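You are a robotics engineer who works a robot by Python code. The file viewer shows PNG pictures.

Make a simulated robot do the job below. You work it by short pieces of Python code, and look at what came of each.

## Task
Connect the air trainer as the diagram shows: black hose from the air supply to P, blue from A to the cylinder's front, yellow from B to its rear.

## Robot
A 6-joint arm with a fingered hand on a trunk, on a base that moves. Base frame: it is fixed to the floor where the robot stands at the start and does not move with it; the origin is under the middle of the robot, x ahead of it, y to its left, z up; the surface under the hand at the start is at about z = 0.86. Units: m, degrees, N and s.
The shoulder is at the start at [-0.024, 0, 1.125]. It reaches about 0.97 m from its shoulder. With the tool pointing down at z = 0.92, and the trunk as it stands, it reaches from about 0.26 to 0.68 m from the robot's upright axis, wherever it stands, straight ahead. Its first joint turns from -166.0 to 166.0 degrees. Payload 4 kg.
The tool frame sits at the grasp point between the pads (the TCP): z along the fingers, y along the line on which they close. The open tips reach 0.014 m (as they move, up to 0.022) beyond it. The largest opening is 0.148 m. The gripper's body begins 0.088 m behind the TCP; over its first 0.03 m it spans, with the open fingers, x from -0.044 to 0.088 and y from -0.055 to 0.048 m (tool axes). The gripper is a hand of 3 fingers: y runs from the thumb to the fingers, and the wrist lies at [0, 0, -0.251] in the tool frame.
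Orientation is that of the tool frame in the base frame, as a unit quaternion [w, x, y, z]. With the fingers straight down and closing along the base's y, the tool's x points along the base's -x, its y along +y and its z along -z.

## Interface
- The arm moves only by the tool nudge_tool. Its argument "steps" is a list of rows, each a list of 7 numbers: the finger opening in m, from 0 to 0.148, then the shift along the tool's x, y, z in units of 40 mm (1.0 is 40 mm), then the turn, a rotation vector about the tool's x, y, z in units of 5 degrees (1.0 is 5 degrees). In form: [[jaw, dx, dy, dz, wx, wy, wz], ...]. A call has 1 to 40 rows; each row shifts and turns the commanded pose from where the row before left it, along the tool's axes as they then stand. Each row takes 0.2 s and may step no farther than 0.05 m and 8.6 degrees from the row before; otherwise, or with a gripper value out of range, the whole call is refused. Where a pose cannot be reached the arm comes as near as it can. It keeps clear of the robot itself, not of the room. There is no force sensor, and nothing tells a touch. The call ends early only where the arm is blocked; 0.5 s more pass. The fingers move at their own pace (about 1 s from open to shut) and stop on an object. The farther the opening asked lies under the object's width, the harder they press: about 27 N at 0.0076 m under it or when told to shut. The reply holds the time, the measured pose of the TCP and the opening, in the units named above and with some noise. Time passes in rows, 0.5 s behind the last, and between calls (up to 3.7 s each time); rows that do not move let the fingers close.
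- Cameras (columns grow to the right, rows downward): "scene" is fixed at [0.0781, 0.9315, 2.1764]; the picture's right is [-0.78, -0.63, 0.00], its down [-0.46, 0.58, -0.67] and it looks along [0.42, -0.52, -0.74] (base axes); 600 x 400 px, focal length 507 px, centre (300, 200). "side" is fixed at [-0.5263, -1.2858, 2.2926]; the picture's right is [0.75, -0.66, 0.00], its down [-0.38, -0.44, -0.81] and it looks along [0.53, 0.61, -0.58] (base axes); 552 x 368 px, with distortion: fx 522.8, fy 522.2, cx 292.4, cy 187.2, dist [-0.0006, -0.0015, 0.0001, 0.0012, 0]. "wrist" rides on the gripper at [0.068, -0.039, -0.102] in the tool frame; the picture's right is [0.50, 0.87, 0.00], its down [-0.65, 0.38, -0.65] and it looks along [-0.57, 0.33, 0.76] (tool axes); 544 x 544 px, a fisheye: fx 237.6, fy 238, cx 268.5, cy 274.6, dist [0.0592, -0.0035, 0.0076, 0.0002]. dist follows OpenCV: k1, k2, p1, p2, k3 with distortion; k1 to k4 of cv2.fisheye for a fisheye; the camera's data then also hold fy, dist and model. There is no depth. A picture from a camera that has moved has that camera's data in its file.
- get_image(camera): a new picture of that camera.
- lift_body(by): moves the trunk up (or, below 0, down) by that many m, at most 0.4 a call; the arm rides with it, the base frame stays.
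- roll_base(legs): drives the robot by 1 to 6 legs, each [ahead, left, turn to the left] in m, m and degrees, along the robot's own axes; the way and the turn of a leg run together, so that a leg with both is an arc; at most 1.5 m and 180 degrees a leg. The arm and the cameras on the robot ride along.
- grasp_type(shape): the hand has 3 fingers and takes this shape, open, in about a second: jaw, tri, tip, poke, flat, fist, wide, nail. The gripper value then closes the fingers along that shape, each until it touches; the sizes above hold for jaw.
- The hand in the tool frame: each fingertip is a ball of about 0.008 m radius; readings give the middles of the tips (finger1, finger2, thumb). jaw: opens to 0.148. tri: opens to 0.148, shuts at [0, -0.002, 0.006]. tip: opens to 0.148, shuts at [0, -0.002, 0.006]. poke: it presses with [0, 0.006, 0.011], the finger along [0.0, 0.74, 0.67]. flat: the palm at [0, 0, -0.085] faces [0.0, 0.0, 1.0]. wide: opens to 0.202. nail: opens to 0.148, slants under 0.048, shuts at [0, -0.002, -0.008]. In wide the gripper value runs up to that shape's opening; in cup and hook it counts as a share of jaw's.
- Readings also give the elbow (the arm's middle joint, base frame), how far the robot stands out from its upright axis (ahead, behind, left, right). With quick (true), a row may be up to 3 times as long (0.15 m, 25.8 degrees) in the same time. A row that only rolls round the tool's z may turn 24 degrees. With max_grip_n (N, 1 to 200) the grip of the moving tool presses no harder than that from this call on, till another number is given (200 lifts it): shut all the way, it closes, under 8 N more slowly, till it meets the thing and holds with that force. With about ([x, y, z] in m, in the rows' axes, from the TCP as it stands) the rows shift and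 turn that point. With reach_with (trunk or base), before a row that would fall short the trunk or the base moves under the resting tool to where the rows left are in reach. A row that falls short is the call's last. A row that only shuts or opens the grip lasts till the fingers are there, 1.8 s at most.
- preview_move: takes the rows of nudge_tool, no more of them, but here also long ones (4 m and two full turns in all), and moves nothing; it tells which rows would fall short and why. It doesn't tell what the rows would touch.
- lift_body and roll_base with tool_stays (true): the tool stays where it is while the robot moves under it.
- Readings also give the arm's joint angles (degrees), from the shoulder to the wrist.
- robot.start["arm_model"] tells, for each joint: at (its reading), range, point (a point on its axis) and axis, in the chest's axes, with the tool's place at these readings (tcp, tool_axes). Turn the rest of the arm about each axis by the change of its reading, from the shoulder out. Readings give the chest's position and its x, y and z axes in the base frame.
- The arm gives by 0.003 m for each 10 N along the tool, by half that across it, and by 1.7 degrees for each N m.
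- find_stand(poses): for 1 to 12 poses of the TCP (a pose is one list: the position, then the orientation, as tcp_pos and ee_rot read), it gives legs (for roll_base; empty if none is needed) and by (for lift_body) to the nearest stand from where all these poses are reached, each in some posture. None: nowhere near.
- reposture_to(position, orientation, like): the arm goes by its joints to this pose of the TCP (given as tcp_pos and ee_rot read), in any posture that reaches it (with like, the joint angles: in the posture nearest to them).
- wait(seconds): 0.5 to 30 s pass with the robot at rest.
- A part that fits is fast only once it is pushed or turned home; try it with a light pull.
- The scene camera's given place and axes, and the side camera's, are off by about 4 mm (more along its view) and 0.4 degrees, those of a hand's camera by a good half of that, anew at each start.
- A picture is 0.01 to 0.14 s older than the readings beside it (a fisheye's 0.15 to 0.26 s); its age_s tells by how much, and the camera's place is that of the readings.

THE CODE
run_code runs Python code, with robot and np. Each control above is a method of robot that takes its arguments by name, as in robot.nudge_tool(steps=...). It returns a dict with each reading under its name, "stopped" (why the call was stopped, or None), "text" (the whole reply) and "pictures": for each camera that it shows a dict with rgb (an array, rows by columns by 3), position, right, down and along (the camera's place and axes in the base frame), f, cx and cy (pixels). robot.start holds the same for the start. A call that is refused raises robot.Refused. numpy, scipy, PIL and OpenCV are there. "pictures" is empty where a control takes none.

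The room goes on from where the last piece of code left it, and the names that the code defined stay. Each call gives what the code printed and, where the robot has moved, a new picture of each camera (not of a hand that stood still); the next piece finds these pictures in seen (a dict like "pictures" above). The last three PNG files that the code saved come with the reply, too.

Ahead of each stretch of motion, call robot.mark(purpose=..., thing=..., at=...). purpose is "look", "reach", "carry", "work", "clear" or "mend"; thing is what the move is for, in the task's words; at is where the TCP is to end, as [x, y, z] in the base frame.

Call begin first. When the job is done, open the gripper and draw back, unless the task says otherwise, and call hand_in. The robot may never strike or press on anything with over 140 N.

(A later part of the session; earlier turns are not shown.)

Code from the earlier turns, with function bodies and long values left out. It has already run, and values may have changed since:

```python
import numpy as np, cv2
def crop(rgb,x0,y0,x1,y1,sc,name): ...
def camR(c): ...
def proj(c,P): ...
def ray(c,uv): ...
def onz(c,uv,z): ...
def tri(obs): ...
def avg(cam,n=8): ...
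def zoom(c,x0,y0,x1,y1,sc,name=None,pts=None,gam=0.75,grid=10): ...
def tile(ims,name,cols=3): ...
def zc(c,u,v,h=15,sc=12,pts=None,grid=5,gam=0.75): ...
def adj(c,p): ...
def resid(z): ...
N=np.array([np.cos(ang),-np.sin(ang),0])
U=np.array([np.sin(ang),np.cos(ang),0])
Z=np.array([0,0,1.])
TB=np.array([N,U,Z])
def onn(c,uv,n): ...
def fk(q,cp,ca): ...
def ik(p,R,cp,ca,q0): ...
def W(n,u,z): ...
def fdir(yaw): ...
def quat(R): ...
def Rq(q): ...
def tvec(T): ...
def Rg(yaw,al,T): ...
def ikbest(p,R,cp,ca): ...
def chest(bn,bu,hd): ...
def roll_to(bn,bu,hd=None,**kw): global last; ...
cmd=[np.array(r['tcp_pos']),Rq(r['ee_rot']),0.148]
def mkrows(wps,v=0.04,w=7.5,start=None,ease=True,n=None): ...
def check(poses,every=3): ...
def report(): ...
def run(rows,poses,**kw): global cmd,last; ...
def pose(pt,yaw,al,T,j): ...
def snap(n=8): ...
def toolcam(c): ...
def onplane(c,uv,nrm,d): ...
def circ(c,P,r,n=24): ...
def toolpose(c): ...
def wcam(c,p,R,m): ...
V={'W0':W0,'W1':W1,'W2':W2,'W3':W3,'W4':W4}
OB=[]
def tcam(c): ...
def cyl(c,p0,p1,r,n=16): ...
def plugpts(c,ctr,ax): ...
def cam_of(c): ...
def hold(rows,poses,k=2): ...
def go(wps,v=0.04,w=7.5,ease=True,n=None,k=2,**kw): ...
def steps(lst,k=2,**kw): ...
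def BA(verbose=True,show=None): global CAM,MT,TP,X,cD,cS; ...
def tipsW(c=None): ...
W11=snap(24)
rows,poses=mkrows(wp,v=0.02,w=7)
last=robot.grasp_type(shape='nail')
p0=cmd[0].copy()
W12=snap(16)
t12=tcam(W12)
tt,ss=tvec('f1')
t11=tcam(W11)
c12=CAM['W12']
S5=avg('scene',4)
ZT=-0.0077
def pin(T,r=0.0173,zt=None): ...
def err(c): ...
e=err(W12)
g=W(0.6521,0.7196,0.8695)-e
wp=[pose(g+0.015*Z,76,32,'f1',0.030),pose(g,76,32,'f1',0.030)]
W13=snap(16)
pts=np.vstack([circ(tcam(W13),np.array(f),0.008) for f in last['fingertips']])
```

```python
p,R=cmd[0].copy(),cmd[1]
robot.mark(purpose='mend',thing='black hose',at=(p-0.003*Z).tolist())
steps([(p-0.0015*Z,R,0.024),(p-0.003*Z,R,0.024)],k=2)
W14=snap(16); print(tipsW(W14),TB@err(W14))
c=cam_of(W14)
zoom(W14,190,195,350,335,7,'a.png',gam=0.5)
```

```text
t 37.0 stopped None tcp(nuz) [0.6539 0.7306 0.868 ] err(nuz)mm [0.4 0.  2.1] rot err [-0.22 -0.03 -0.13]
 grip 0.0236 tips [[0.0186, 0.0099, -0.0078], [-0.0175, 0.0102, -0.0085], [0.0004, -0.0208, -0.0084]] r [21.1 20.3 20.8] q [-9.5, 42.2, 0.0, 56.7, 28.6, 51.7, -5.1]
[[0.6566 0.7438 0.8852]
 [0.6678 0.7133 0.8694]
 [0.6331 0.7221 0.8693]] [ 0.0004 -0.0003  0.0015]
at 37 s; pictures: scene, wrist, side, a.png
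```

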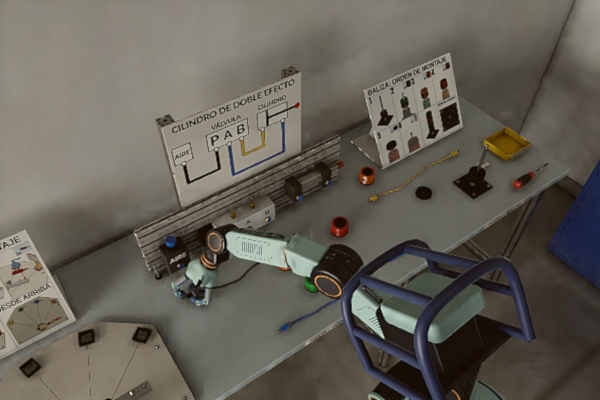

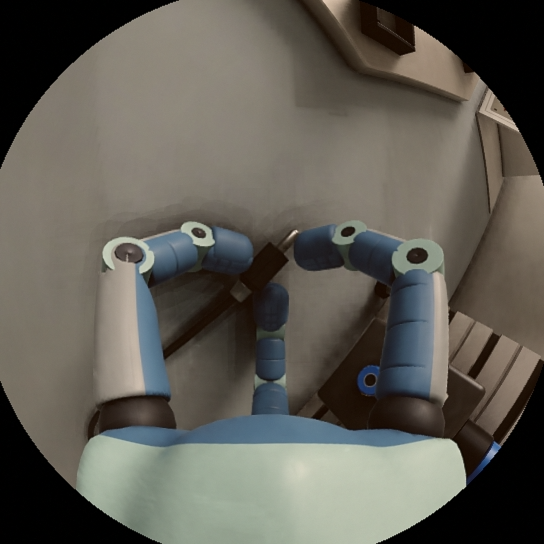

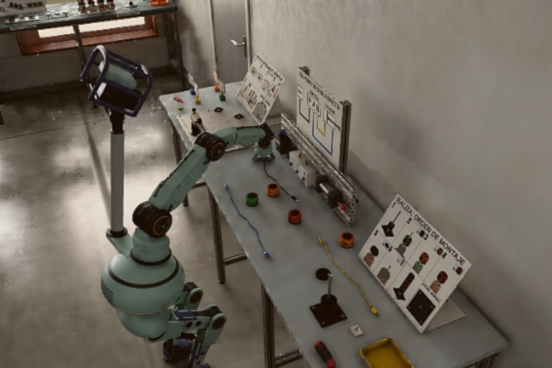

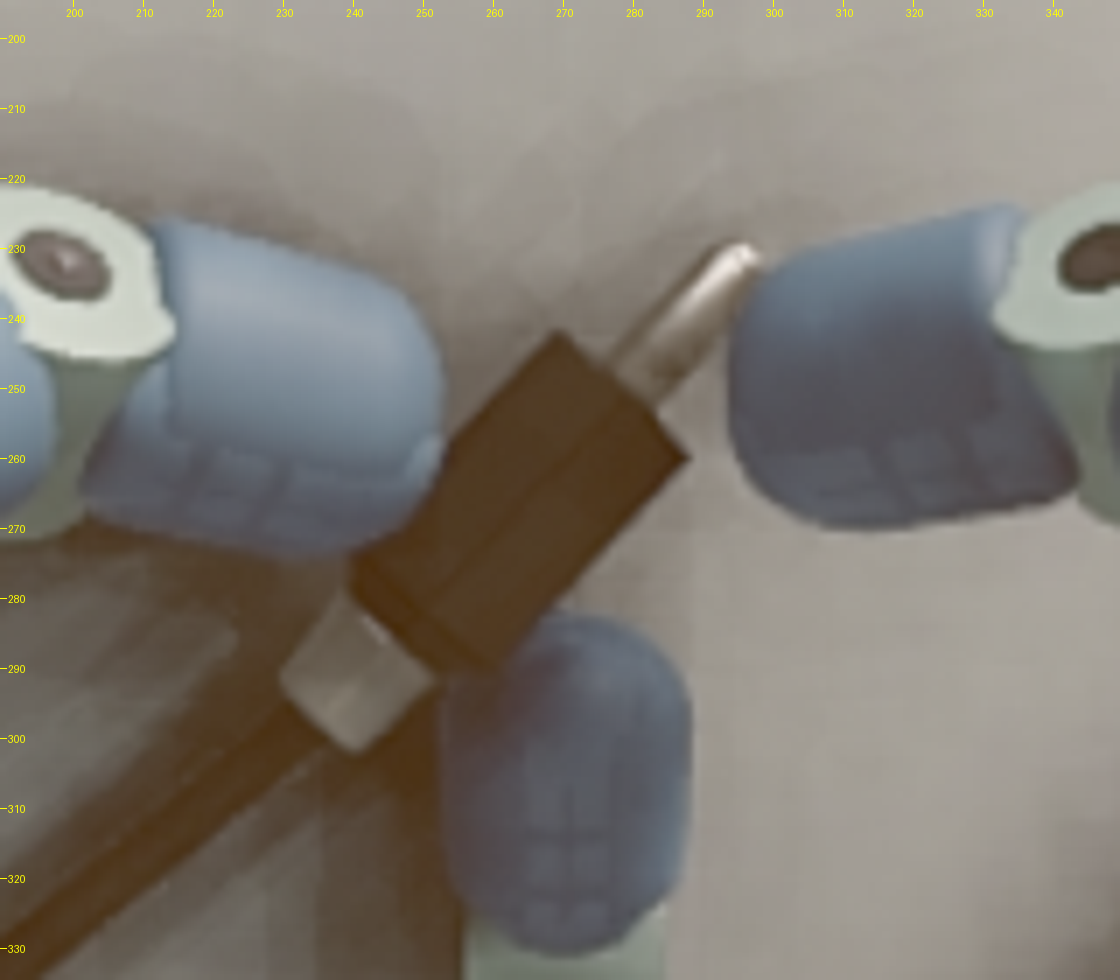

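```python
p,R=cmd[0].copy(),cmd[1]
robot.mark(purpose='mend',thing='black hose',at=p.tolist())
steps([(p,R,0.0)],k=3,max_grip_n=6)
W15=snap(16); print(tipsW(W15),TB@err(W15)); S6=avg('scene',4)
zoom(W15,190,195,350,335,7,'a.png',gam=0.5)
zoom(S6,170,260,225,310,16,'b.png',grid=5)
```

```text
t 37.9 stopped None tcp(nuz) [0.6549 0.7304 0.867 ] err(nuz)mm [ 1.4 -0.1  1.1] rot err [-0.13 -0.08 -0.14]
 grip 0.0161 tips [[0.0134, 0.0071, -0.0089], [-0.0131, 0.0093, -0.009], [-0.0003, -0.0162, -0.0099]] r [15.2 16.1 16.2] q [-9.5, 42.2, 0.0, 56.9, 28.8, 51.5, -5.4]
[[0.6555 0.7385 0.8823]
 [0.6657 0.7168 0.8708]
 [0.6376 0.7219 0.8706]] [ 0.0006 -0.0001  0.0007]
at 38 s; pictures: scene, wrist, side, a.png, b.png
```

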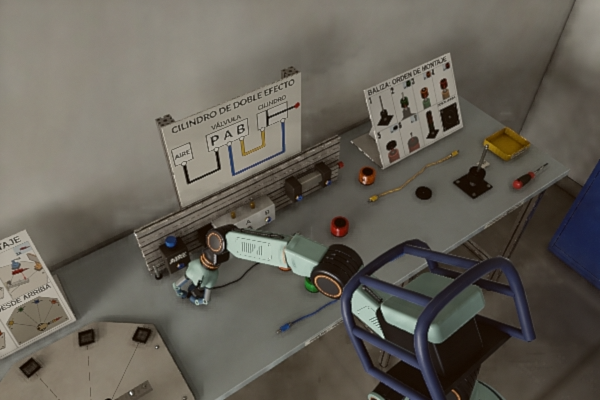

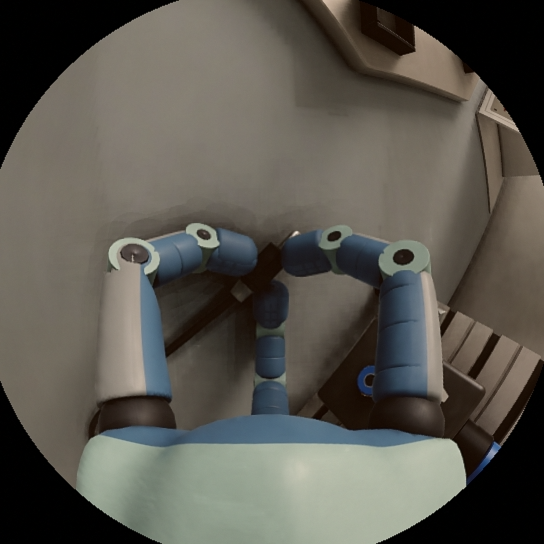

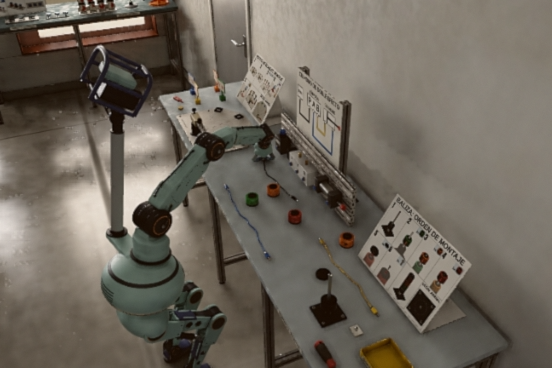

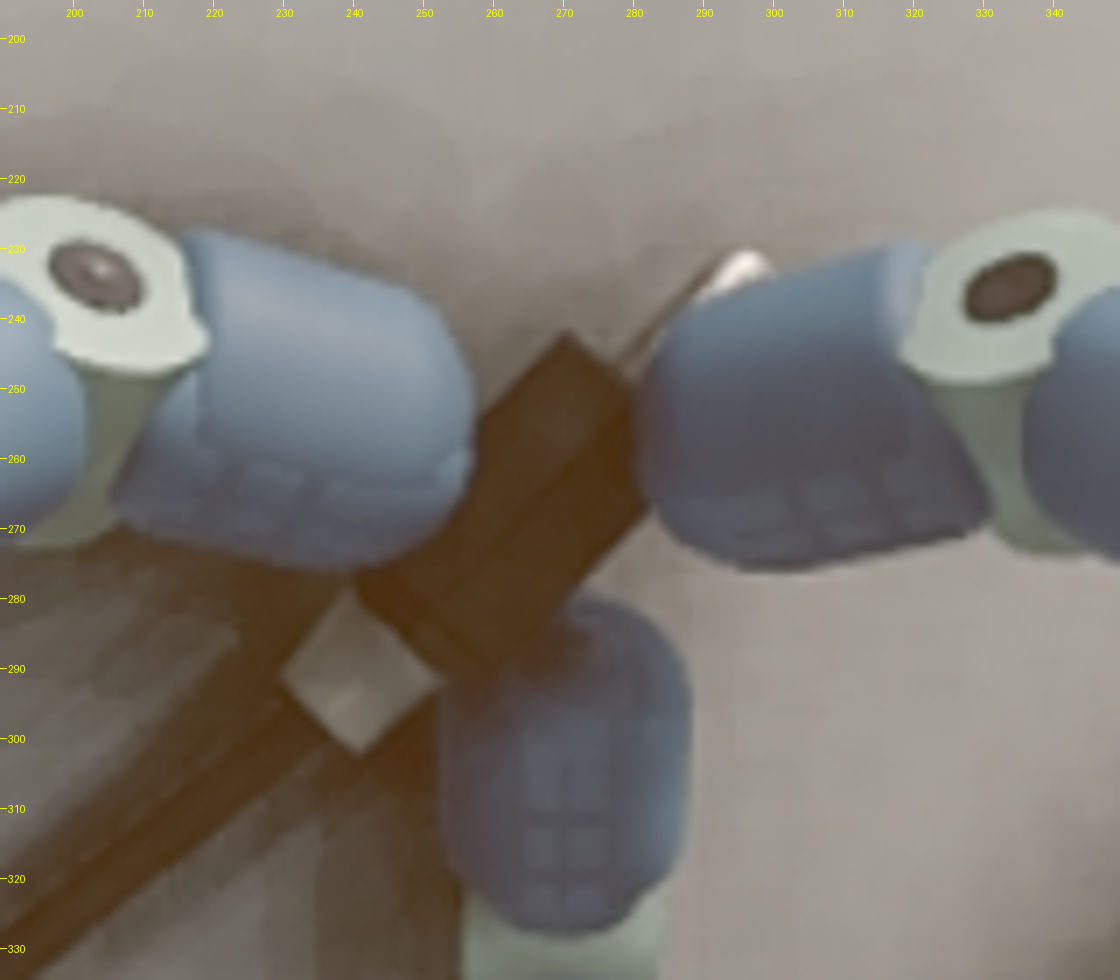

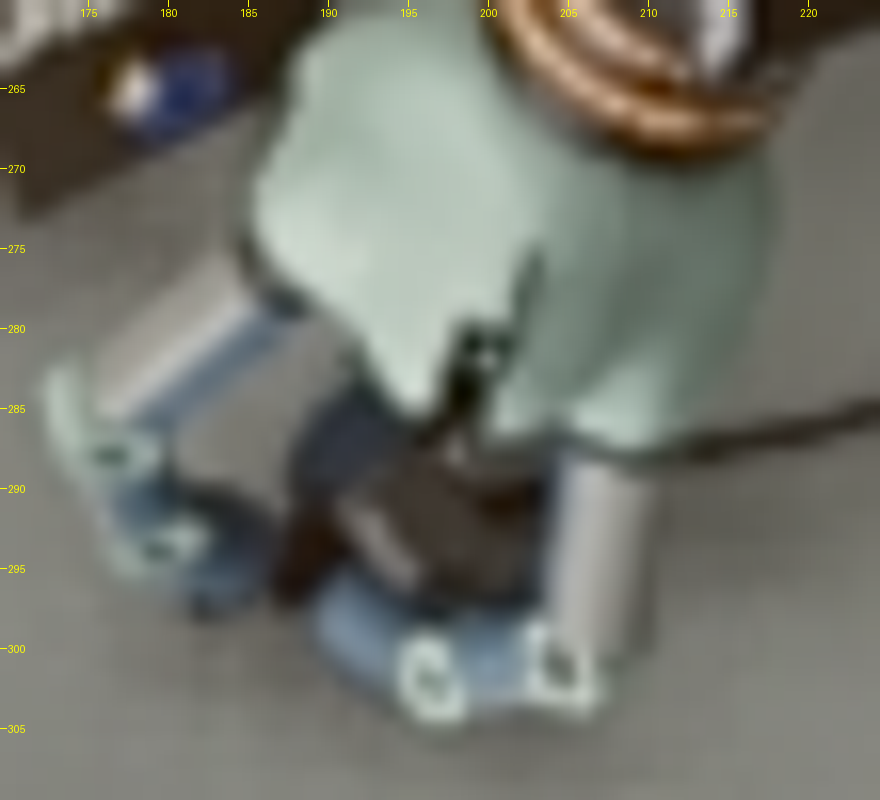

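```python
p,R=cmd[0].copy(),cmd[1]
robot.mark(purpose='carry',thing='black hose',at=(p+0.02*Z).tolist())
steps([(p+dz*Z,R,0.0) for dz in(0,0.002,0.005,0.01,0.016,0.02)],k=3)
W16=snap(16); print(tipsW(W16),TB@err(W16)); S7=avg('scene',4)
zoom(W16,190,195,350,335,7,'a.png',gam=0.5)
zoom(S7,170,260,225,310,16,'b.png',grid=5)
```

```text
t 39.8 stopped None tcp(nuz) [0.6545 0.7296 0.8851] err(nuz)mm [ 1.  -0.9 -0.8] rot err [-0.12 -0.04 -0.29]
 grip 0.0143 tips [[0.0107, 0.0059, -0.009], [-0.013, 0.007, -0.0093], [0.0, -0.0154, -0.0078]] r [12.2 14.8 15.4] q [-9.5, 41.3, 0.0, 55.5, 27.9, 53.6, -3.9]
[[0.656  0.7349 0.8991]
 [0.6642 0.7151 0.8888]
 [0.6393 0.7223 0.8876]] [ 0.0013 -0.0012 -0.0009]
at 40 s; pictures: scene, wrist, side, a.png, b.png
```

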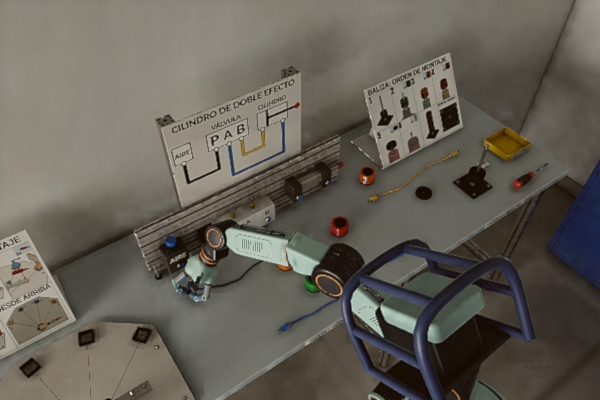

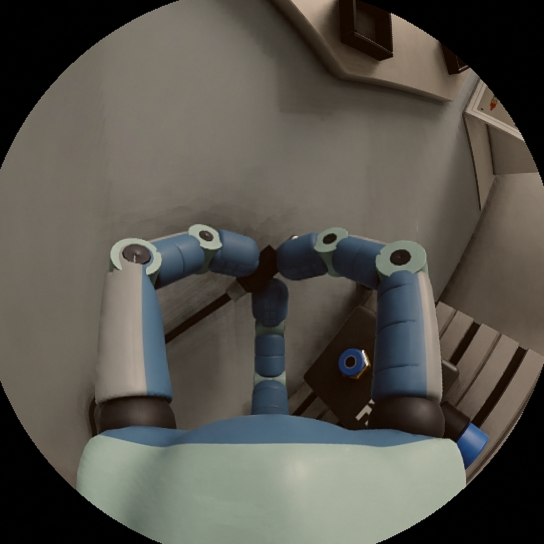

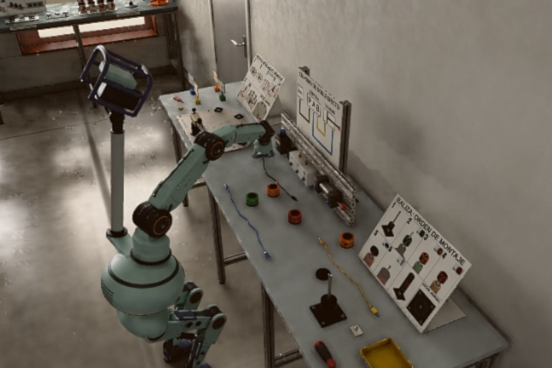

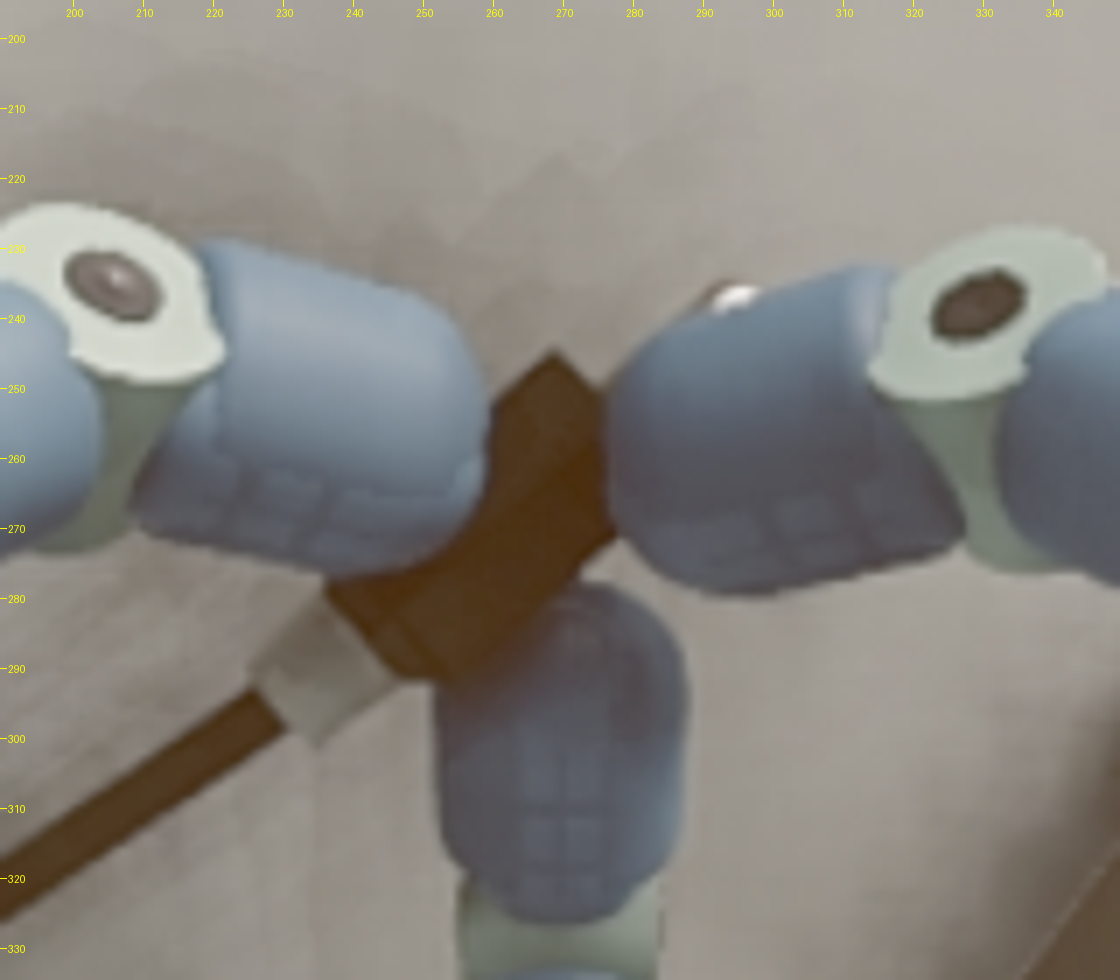

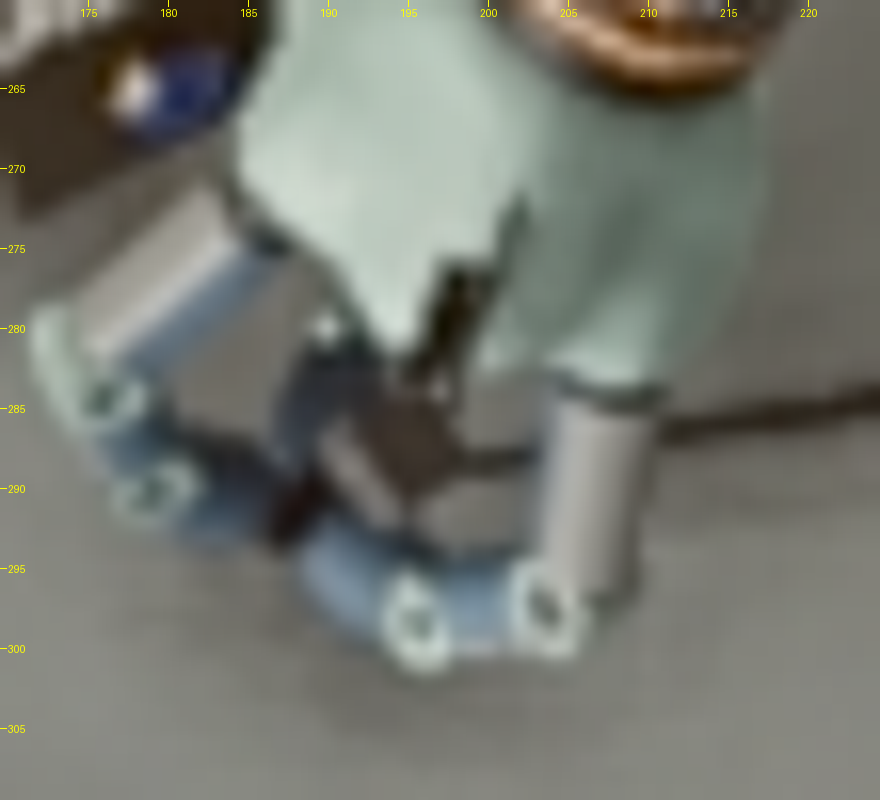

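```python
last=robot.wait(seconds=1.5); report()
W17=snap(16); print(tipsW(W17))
tile([zoom(c,215,215,325,315,6,gam=0.5) for c in(W16,W17)],'a.png',cols=2)
t=tcam(W17); tt,ss=tvec('f1'); p,R=toolpose(W17); f=fdir(76)
pinchW=p+R@((np.array(last['fingertips'][1])+np.array(last['fingertips'][2]))/2)
for nm,uv in(('PIP',(400,256.5)),('DIP',(329,238))):
    q=onplane(t,uv,ss,-0.0095)+0.0095*ss; w=p+R@q-pinchW; print(nm,'fwd',w@f,'up',w[2])
```

```text
t 41.3 stopped None tcp(nuz) [0.6545 0.7296 0.885 ] err(nuz)mm [ 1.  -0.9 -0.9] rot err [-0.12 -0.04 -0.29]
 grip 0.0142 tips [[0.0107, 0.0059, -0.009], [-0.0131, 0.008, -0.0094], [0.0, -0.0154, -0.0078]] r [12.2 15.3 15.4] q [-9.5, 41.3, 0.0, 55.5, 27.9, 53.6, -4.0]
[[0.6559 0.7348 0.899 ]
 [0.6651 0.7152 0.889 ]
 [0.6392 0.7223 0.8875]]
PIP fwd 0.035033315321705824 up 0.062295074664857286
DIP fwd 0.03154358728199368 up 0.028786290495720346
at 41 s; pictures: scene, wrist, side, a.png
```

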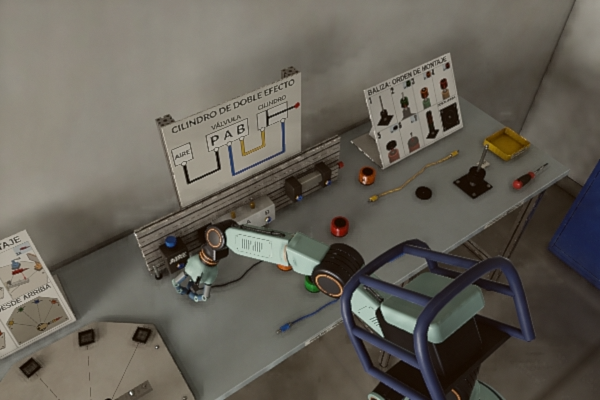

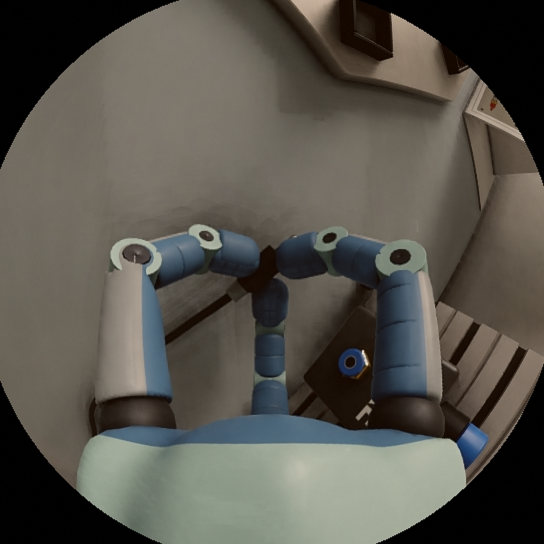

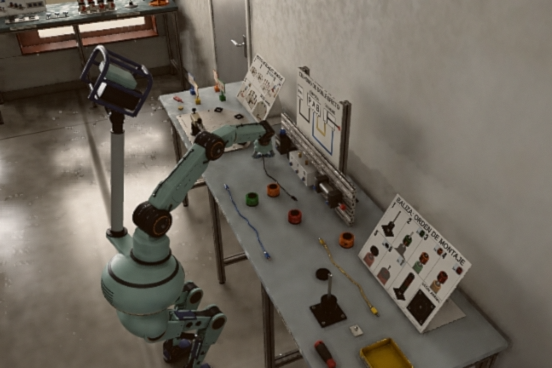

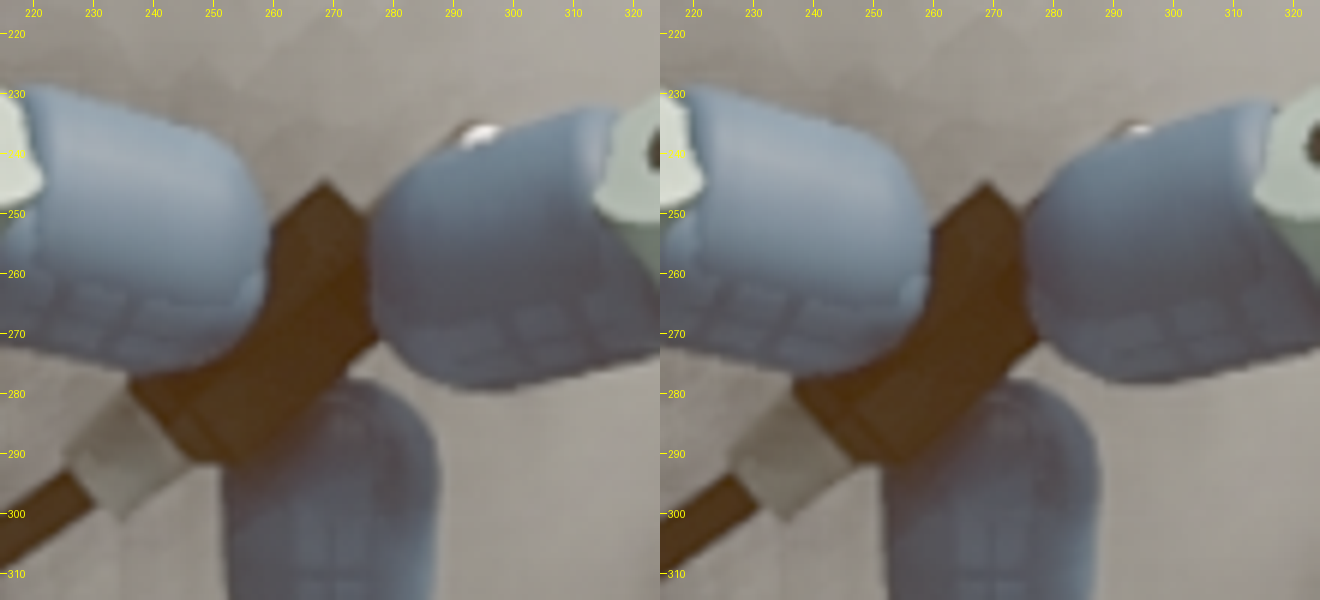

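```python
p,R=cmd[0].copy(),cmd[1]
robot.mark(purpose='mend',thing='black hose',at=(p-0.0165*Z).tolist())
steps([(p-dz*Z,R,0.0) for dz in(0.004,0.010,0.0145,0.0165)]+[(p-0.0165*Z,R,0.03)],k=0)
ZT=0.006
wp=[(cmd[0]+0.02*Z,cmd[1],0.032),pose(W(0.636,0.705,0.925),76,48,'f1',0.04)]
robot.mark(purpose='mend',thing='black hose',at=wp[-1][0].tolist())
go(wp,v=0.018,w=5,k=0)
last=robot.grasp_type(shape='jaw'); cmd[2]=0.148; report()
p0=cmd[0].copy(); w=pose(W(0.645,0.712,0.915),76,48,'f1',0.03)
steps([(p0+(w[0]-p0)*a,w[1],0.030) for a in(0.0,0.1,0.3,0.6,0.85,1)],k=3,max_grip_n=200)
W18=snap(16); print(tipsW(W18),TB@err(W18))
zoom(W18,190,170,350,330,7,'a.png',gam=0.5)
```

```text
t 43.4 stopped None tcp(nuz) [0.6547 0.7318 0.8674] err(nuz)mm [ 1.2  1.3 -2. ] rot err [-0.12 -0.04 -0.29]
 grip 0.0301 tips [[0.0192, 0.0115, -0.0085], [-0.0186, 0.0108, -0.0091], [-0.0002, -0.0233, -0.0095]] r [22.4 21.5 23.3] q [-9.6, 42.2, 0.0, 56.6, 28.6, 51.9, -5.1]
t 45.1 stopped None tcp(nuz) [0.6377 0.7063 0.9336] err(nuz)mm [ 1.4  0.  -1.8] rot err [-0.17 -0.1  -0.46]
 grip 0.0392 tips [[0.0236, 0.0142, -0.0083], [-0.0245, 0.0141, -0.0081], [0.0005, -0.0281, -0.0074]] r [27.5 28.3 28.1] q [-4.0, 30.5, 0.0, 75.2, 55.9, 46.5, -30.3]
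t 46.0 stopped None tcp(nuz) [0.6376 0.7063 0.9335] err(nuz)mm [ 1.3 -0.  -1.9] rot err [-0.17 -0.1  -0.46]
 grip 0.1411 tips [[0.0676, 0.0389, 0.0073], [-0.0683, 0.0393, 0.0068], [0.0006, -0.081, 0.0058]] r [78.  78.8 81. ] q [-4.0, 30.5, 0.0, 75.2, 55.8, 46.6, -30.2]
t 50.0 stopped None tcp(nuz) [0.6451 0.7135 0.9241] err(nuz)mm [-0.2  0.2 -1.3] rot err [-0.17 -0.1  -0.46]
 grip 0.0289 tips [[0.02, 0.0108, 0.0066], [-0.0193, 0.0108, 0.0063], [0.0001, -0.0231, 0.0063]] r [22.7 22.1 23.1] q [-4.4, 32.7, 0.0, 72.7, 55.5, 46.4, -29.7]
[[0.6496 0.7329 0.9364]
 [0.663  0.7056 0.9115]
 [0.6251 0.7153 0.9112]] [-0.     -0.0001 -0.0014]
at 50 s; pictures: scene, wrist, side, a.png
```

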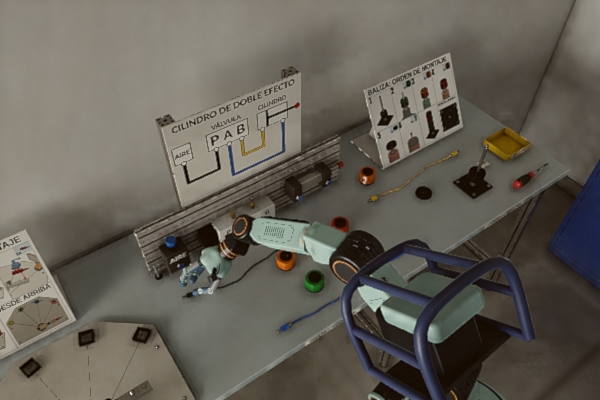

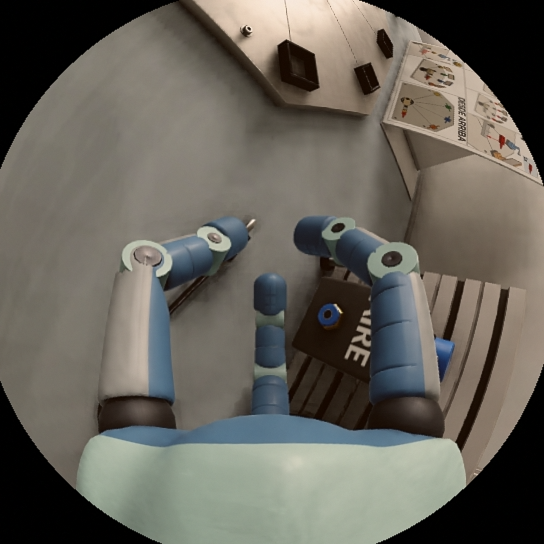

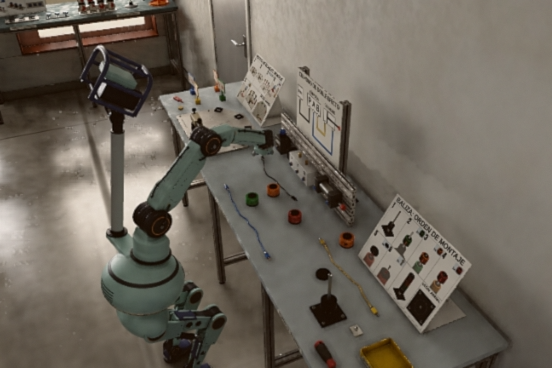

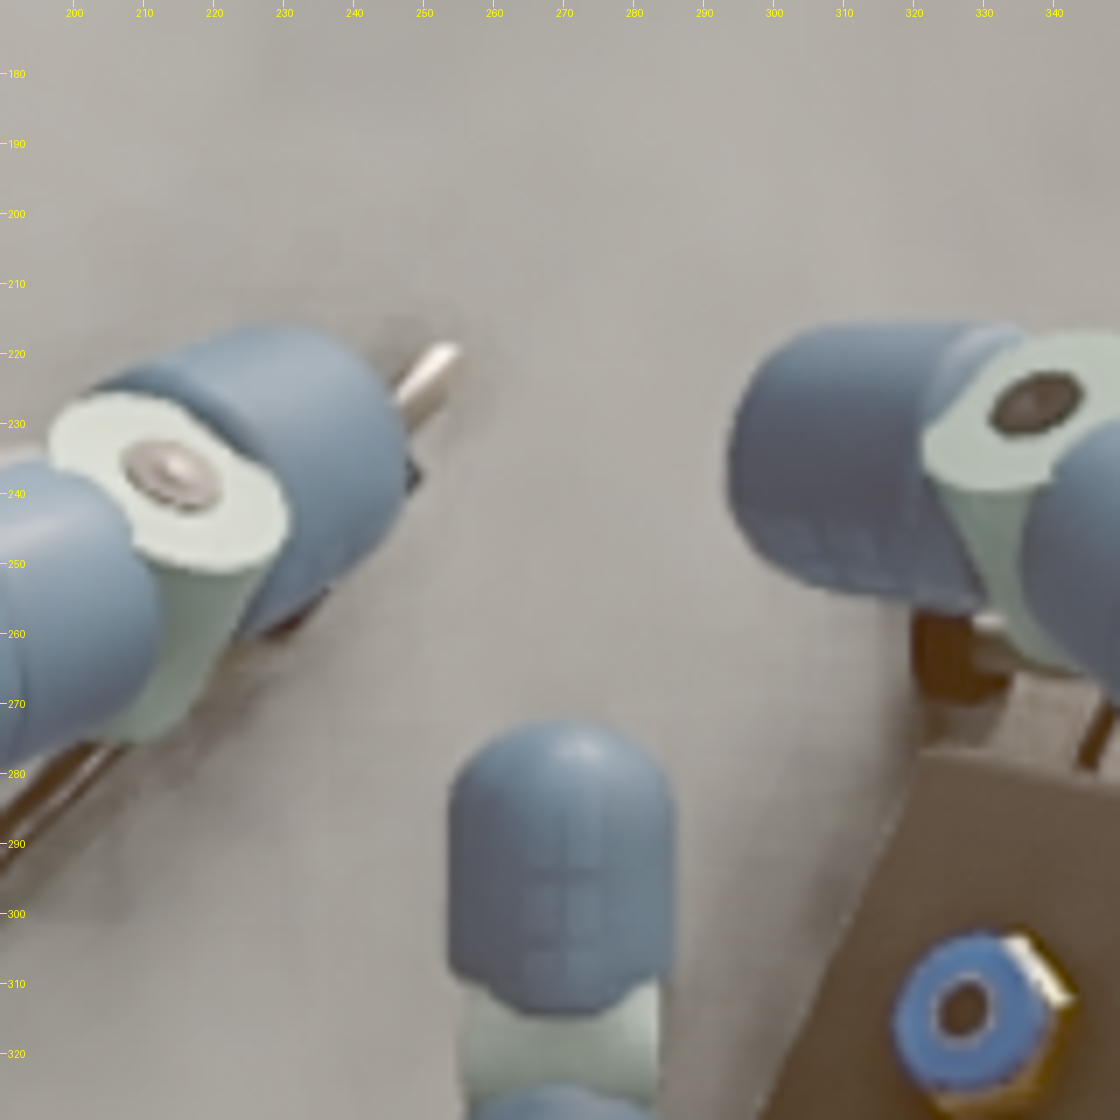

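```python
V['W18']=W18; OB.append(('W18','S',(326.8,313.5),0.3))
BA(show=['S'])
c=CAM['W18']; ZP=0.8675
pt={nm:onz(c,uv,ZP) for nm,uv in dict(tip=(253,220.3),fR=(250,237.7),rR=(230.5,260)).items()}
for k,v in pt.items(): print(k,TB@v)
d=pt['fR']-pt['rR']; print(np.degrees(np.arctan2(d@U,d@N)))
c=cam_of(W13)
pt13={nm:onz(c,uv,ZP) for nm,uv in dict(tip=(294.5,239),fR=(285,265.5),rR=(255,293.5),fL=(268.3,246.5),rL=(236.7,274.5)).items()}
for k,v in pt13.items(): print('W13',k,TB@v)
```

```text
mount [-1.0879 -0.292   0.3365  2.7309  0.1971 -2.9486] sd [0.7993 0.5345 0.9552 1.8936 2.1639 1.9781] rms 0.4427978323162166
W11 [ 0.   0.1 -0.1  0.   0.   0. ]
W12 [-0.3 -0.  -0.4  0.   0.2 -0. ]
W18 [ 0.2  0.1  0.3 -0.  -0.1  0.1]
S [0.7225 0.7101 0.9206] [0.8 0.7 0.8]
tip [0.6573 0.7498 0.8675]
fR [0.6627 0.7368 0.8675]
rR [0.6569 0.7132 0.8675]
76.188500611352
W13 tip [0.6591 0.7491 0.8675]
W13 fR [0.6647 0.7343 0.8675]
W13 rR [0.6595 0.7118 0.8675]
W13 fL [0.6484 0.7366 0.8675]
W13 rL [0.643  0.7152 0.8675]
at 50 s; pictures: none, as the robot has not moved
```

```python
e=err(W18)
g=W(0.6513,0.7230,0.0)-e
wp=[pose(g+0.886*Z,77,48,'f1',0.030),pose(g+0.872*Z,77,48,'f1',0.030)]
robot.mark(purpose='reach',thing='black hose',at=wp[-1][0].tolist())
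rows,poses=mkrows(wp,v=0.012)
run(rows,poses)
steps([pose(g+0.8695*Z,77,48,'f1',0.024),pose(g+0.868*Z,77,48,'f1',0.024)],k=1)
W19=snap(16); print(tipsW(W19),TB@err(W19))
zoom(W19,205,195,335,315,8,'a.png',gam=0.5)
```

```text
t 51.2 stopped None tcp(nuz) [0.6521 0.7243 0.881 ] err(nuz)mm [ 0.5 -0.1 -2.9] rot err [-0.2  -0.16 -0.42]
 grip 0.029 tips [[0.02, 0.0108, 0.0066], [-0.0193, 0.0108, 0.0063], [-0.0006, -0.0225, 0.0054]] r [22.7 22.1 22.5] q [-4.9, 37.5, 0.0, 71.0, 57.8, 45.1, -33.4]
t 52.2 stopped None tcp(nuz) [0.6512 0.724  0.8786] err(nuz)mm [-0.5 -0.4 -1.3] rot err [-0.1   0.09  0.14]
 grip 0.023 tips [[0.0104, 0.0052, 0.0024], [-0.0096, 0.0086, 0.0026], [0.0, -0.0139, 0.0035]] r [11.6 12.9 13.9] q [-4.8, 38.1, 0.0, 70.5, 57.8, 45.6, -33.8]
[[0.6527 0.7339 0.8849]
 [0.663  0.7209 0.8732]
 [0.6391 0.7251 0.8704]] [-0.0004  0.     -0.0019]
at 52 s; pictures: scene, wrist, side, a.png
```

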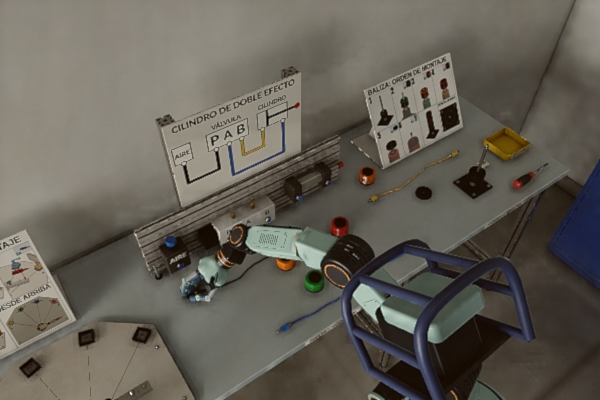

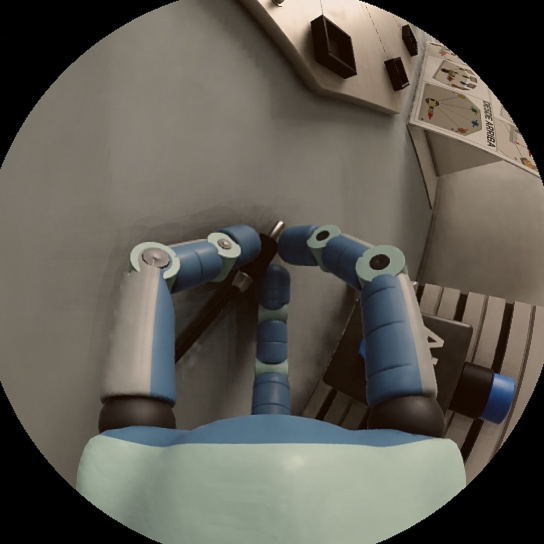

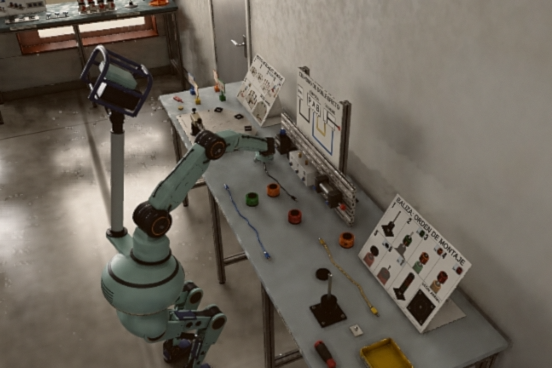

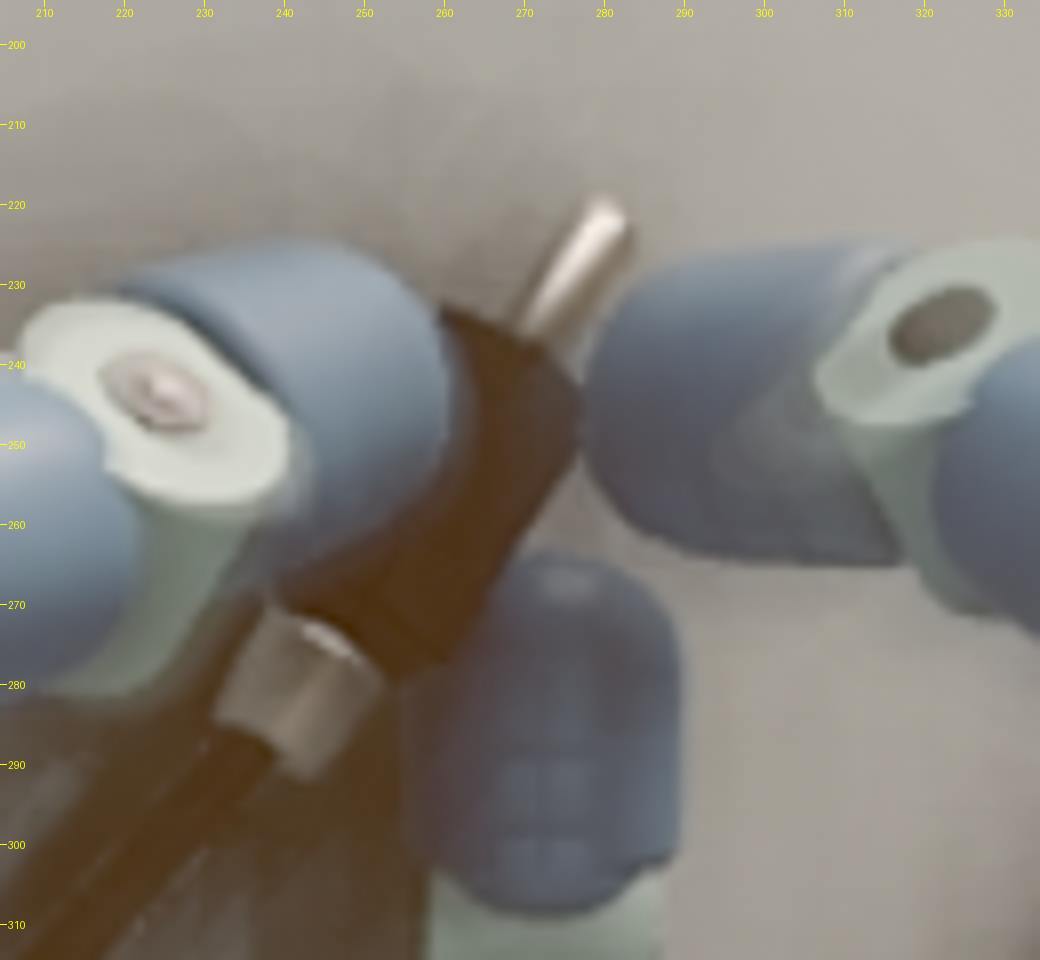

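```python
W19b=snap(1)
p,R=cmd[0].copy(),cmd[1]
robot.mark(purpose='reach',thing='black hose',at=p.tolist())
steps([(p,R,0.0)],k=4,max_grip_n=6)
W20=snap(16); print(tipsW(W20),TB@err(W20))
tile([zoom(c,215,205,315,315,7,gam=0.5) for c in(W19b,W20)],'a.png',cols=2)
```

```text
t 53.9 stopped None tcp(nuz) [0.6517 0.724  0.8776] err(nuz)mm [ 0.1 -0.4 -2.3] rot err [-0.17  0.04  0.02]
 grip 0.0168 tips [[0.0091, 0.0049, 0.0031], [-0.0101, 0.0082, 0.0039], [0.0, -0.0139, 0.0054]] r [10.3 13.  13.9] q [-4.8, 38.1, 0.0, 70.5, 57.9, 45.5, -33.8]
[[0.6533 0.7328 0.8828]
 [0.6633 0.7207 0.8712]
 [0.6397 0.7258 0.8685]] [-0.0001 -0.0007 -0.0026]
at 54 s; pictures: scene, wrist, side, a.png
```

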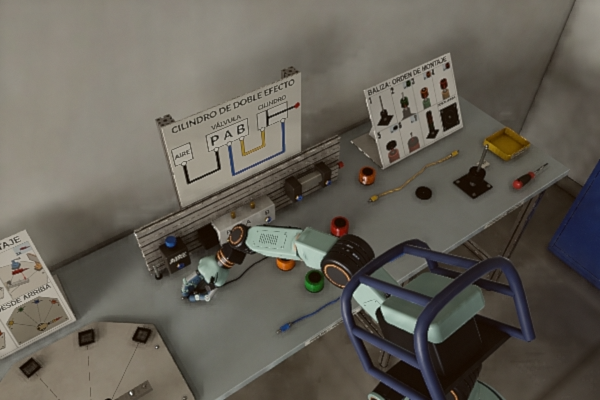

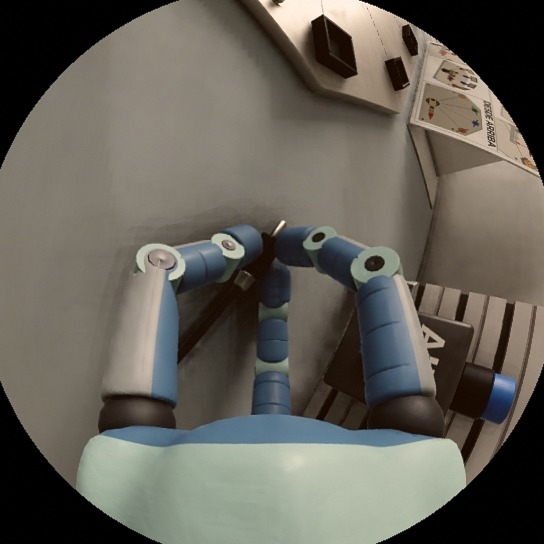

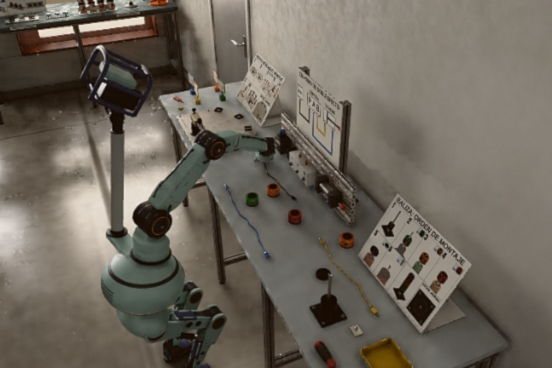

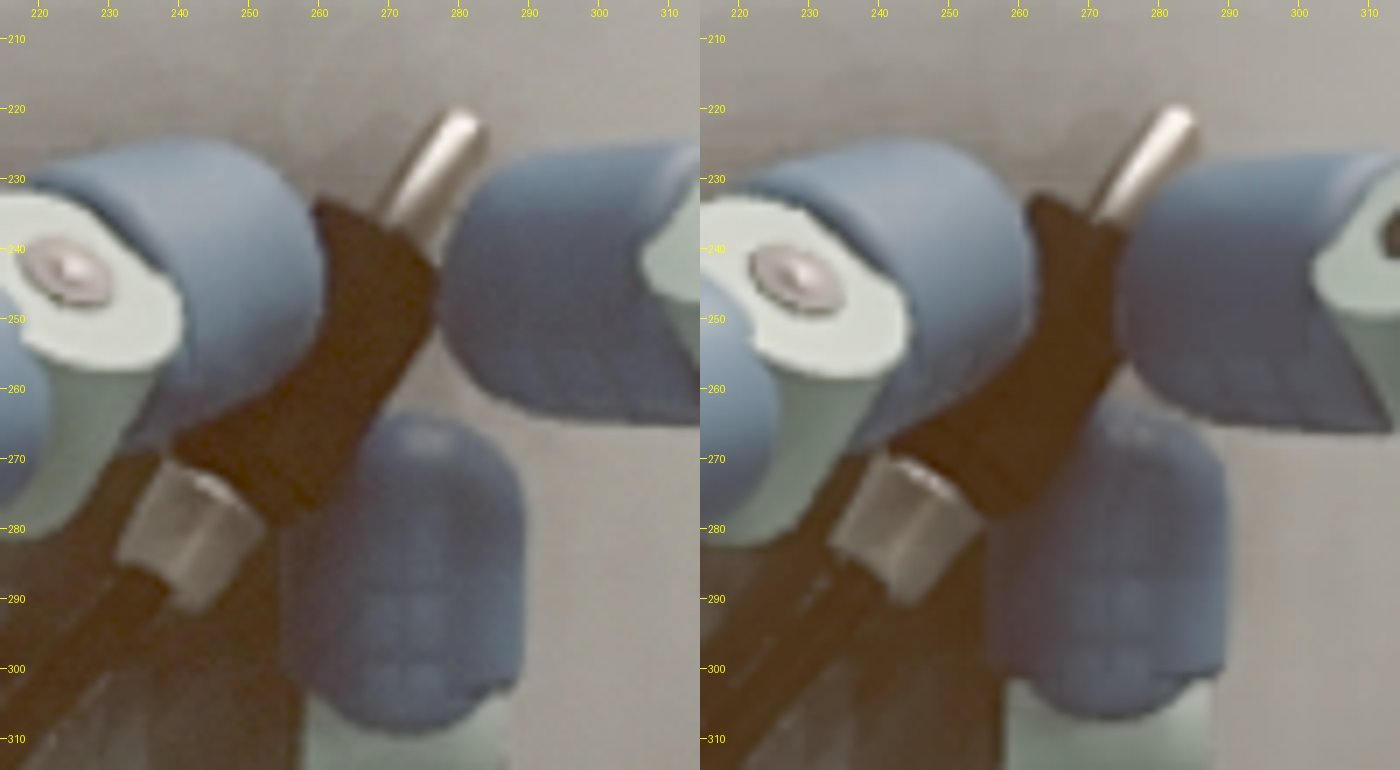

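```python
p,R=cmd[0].copy(),cmd[1]
robot.mark(purpose='carry',thing='black hose',at=(p+0.022*Z).tolist())
steps([(p+dz*Z,R,0.0) for dz in(0.002,0.005,0.01,0.016,0.020,0.022)],k=4)
W21=snap(24); print(tipsW(W21),TB@err(W21)); S8=avg('scene',6)
tile([zoom(c,215,205,315,315,7,gam=0.5) for c in(W20,W21)],'a.png',cols=2)
zoom(S8,170,260,225,310,16,'b.png',grid=5)
```

```text
t 56.1 stopped None tcp(nuz) [0.6526 0.7253 0.8999] err(nuz)mm [ 0.9  0.9 -2. ] rot err [-0.17  0.04  0.02]
 grip 0.0123 tips [[0.009, 0.0049, 0.0033], [-0.0091, 0.008, 0.0053], [-0.0004, -0.0118, 0.0051]] r [10.2 12.1 11.8] q [-4.9, 36.6, 0.0, 69.5, 55.9, 46.8, -31.0]
[[0.6547 0.7344 0.905 ]
 [0.6643 0.724  0.8932]
 [0.643  0.7271 0.8915]] [ 0.0012  0.0009 -0.0023]
at 56 s; pictures: scene, wrist, side, a.png, b.png
```

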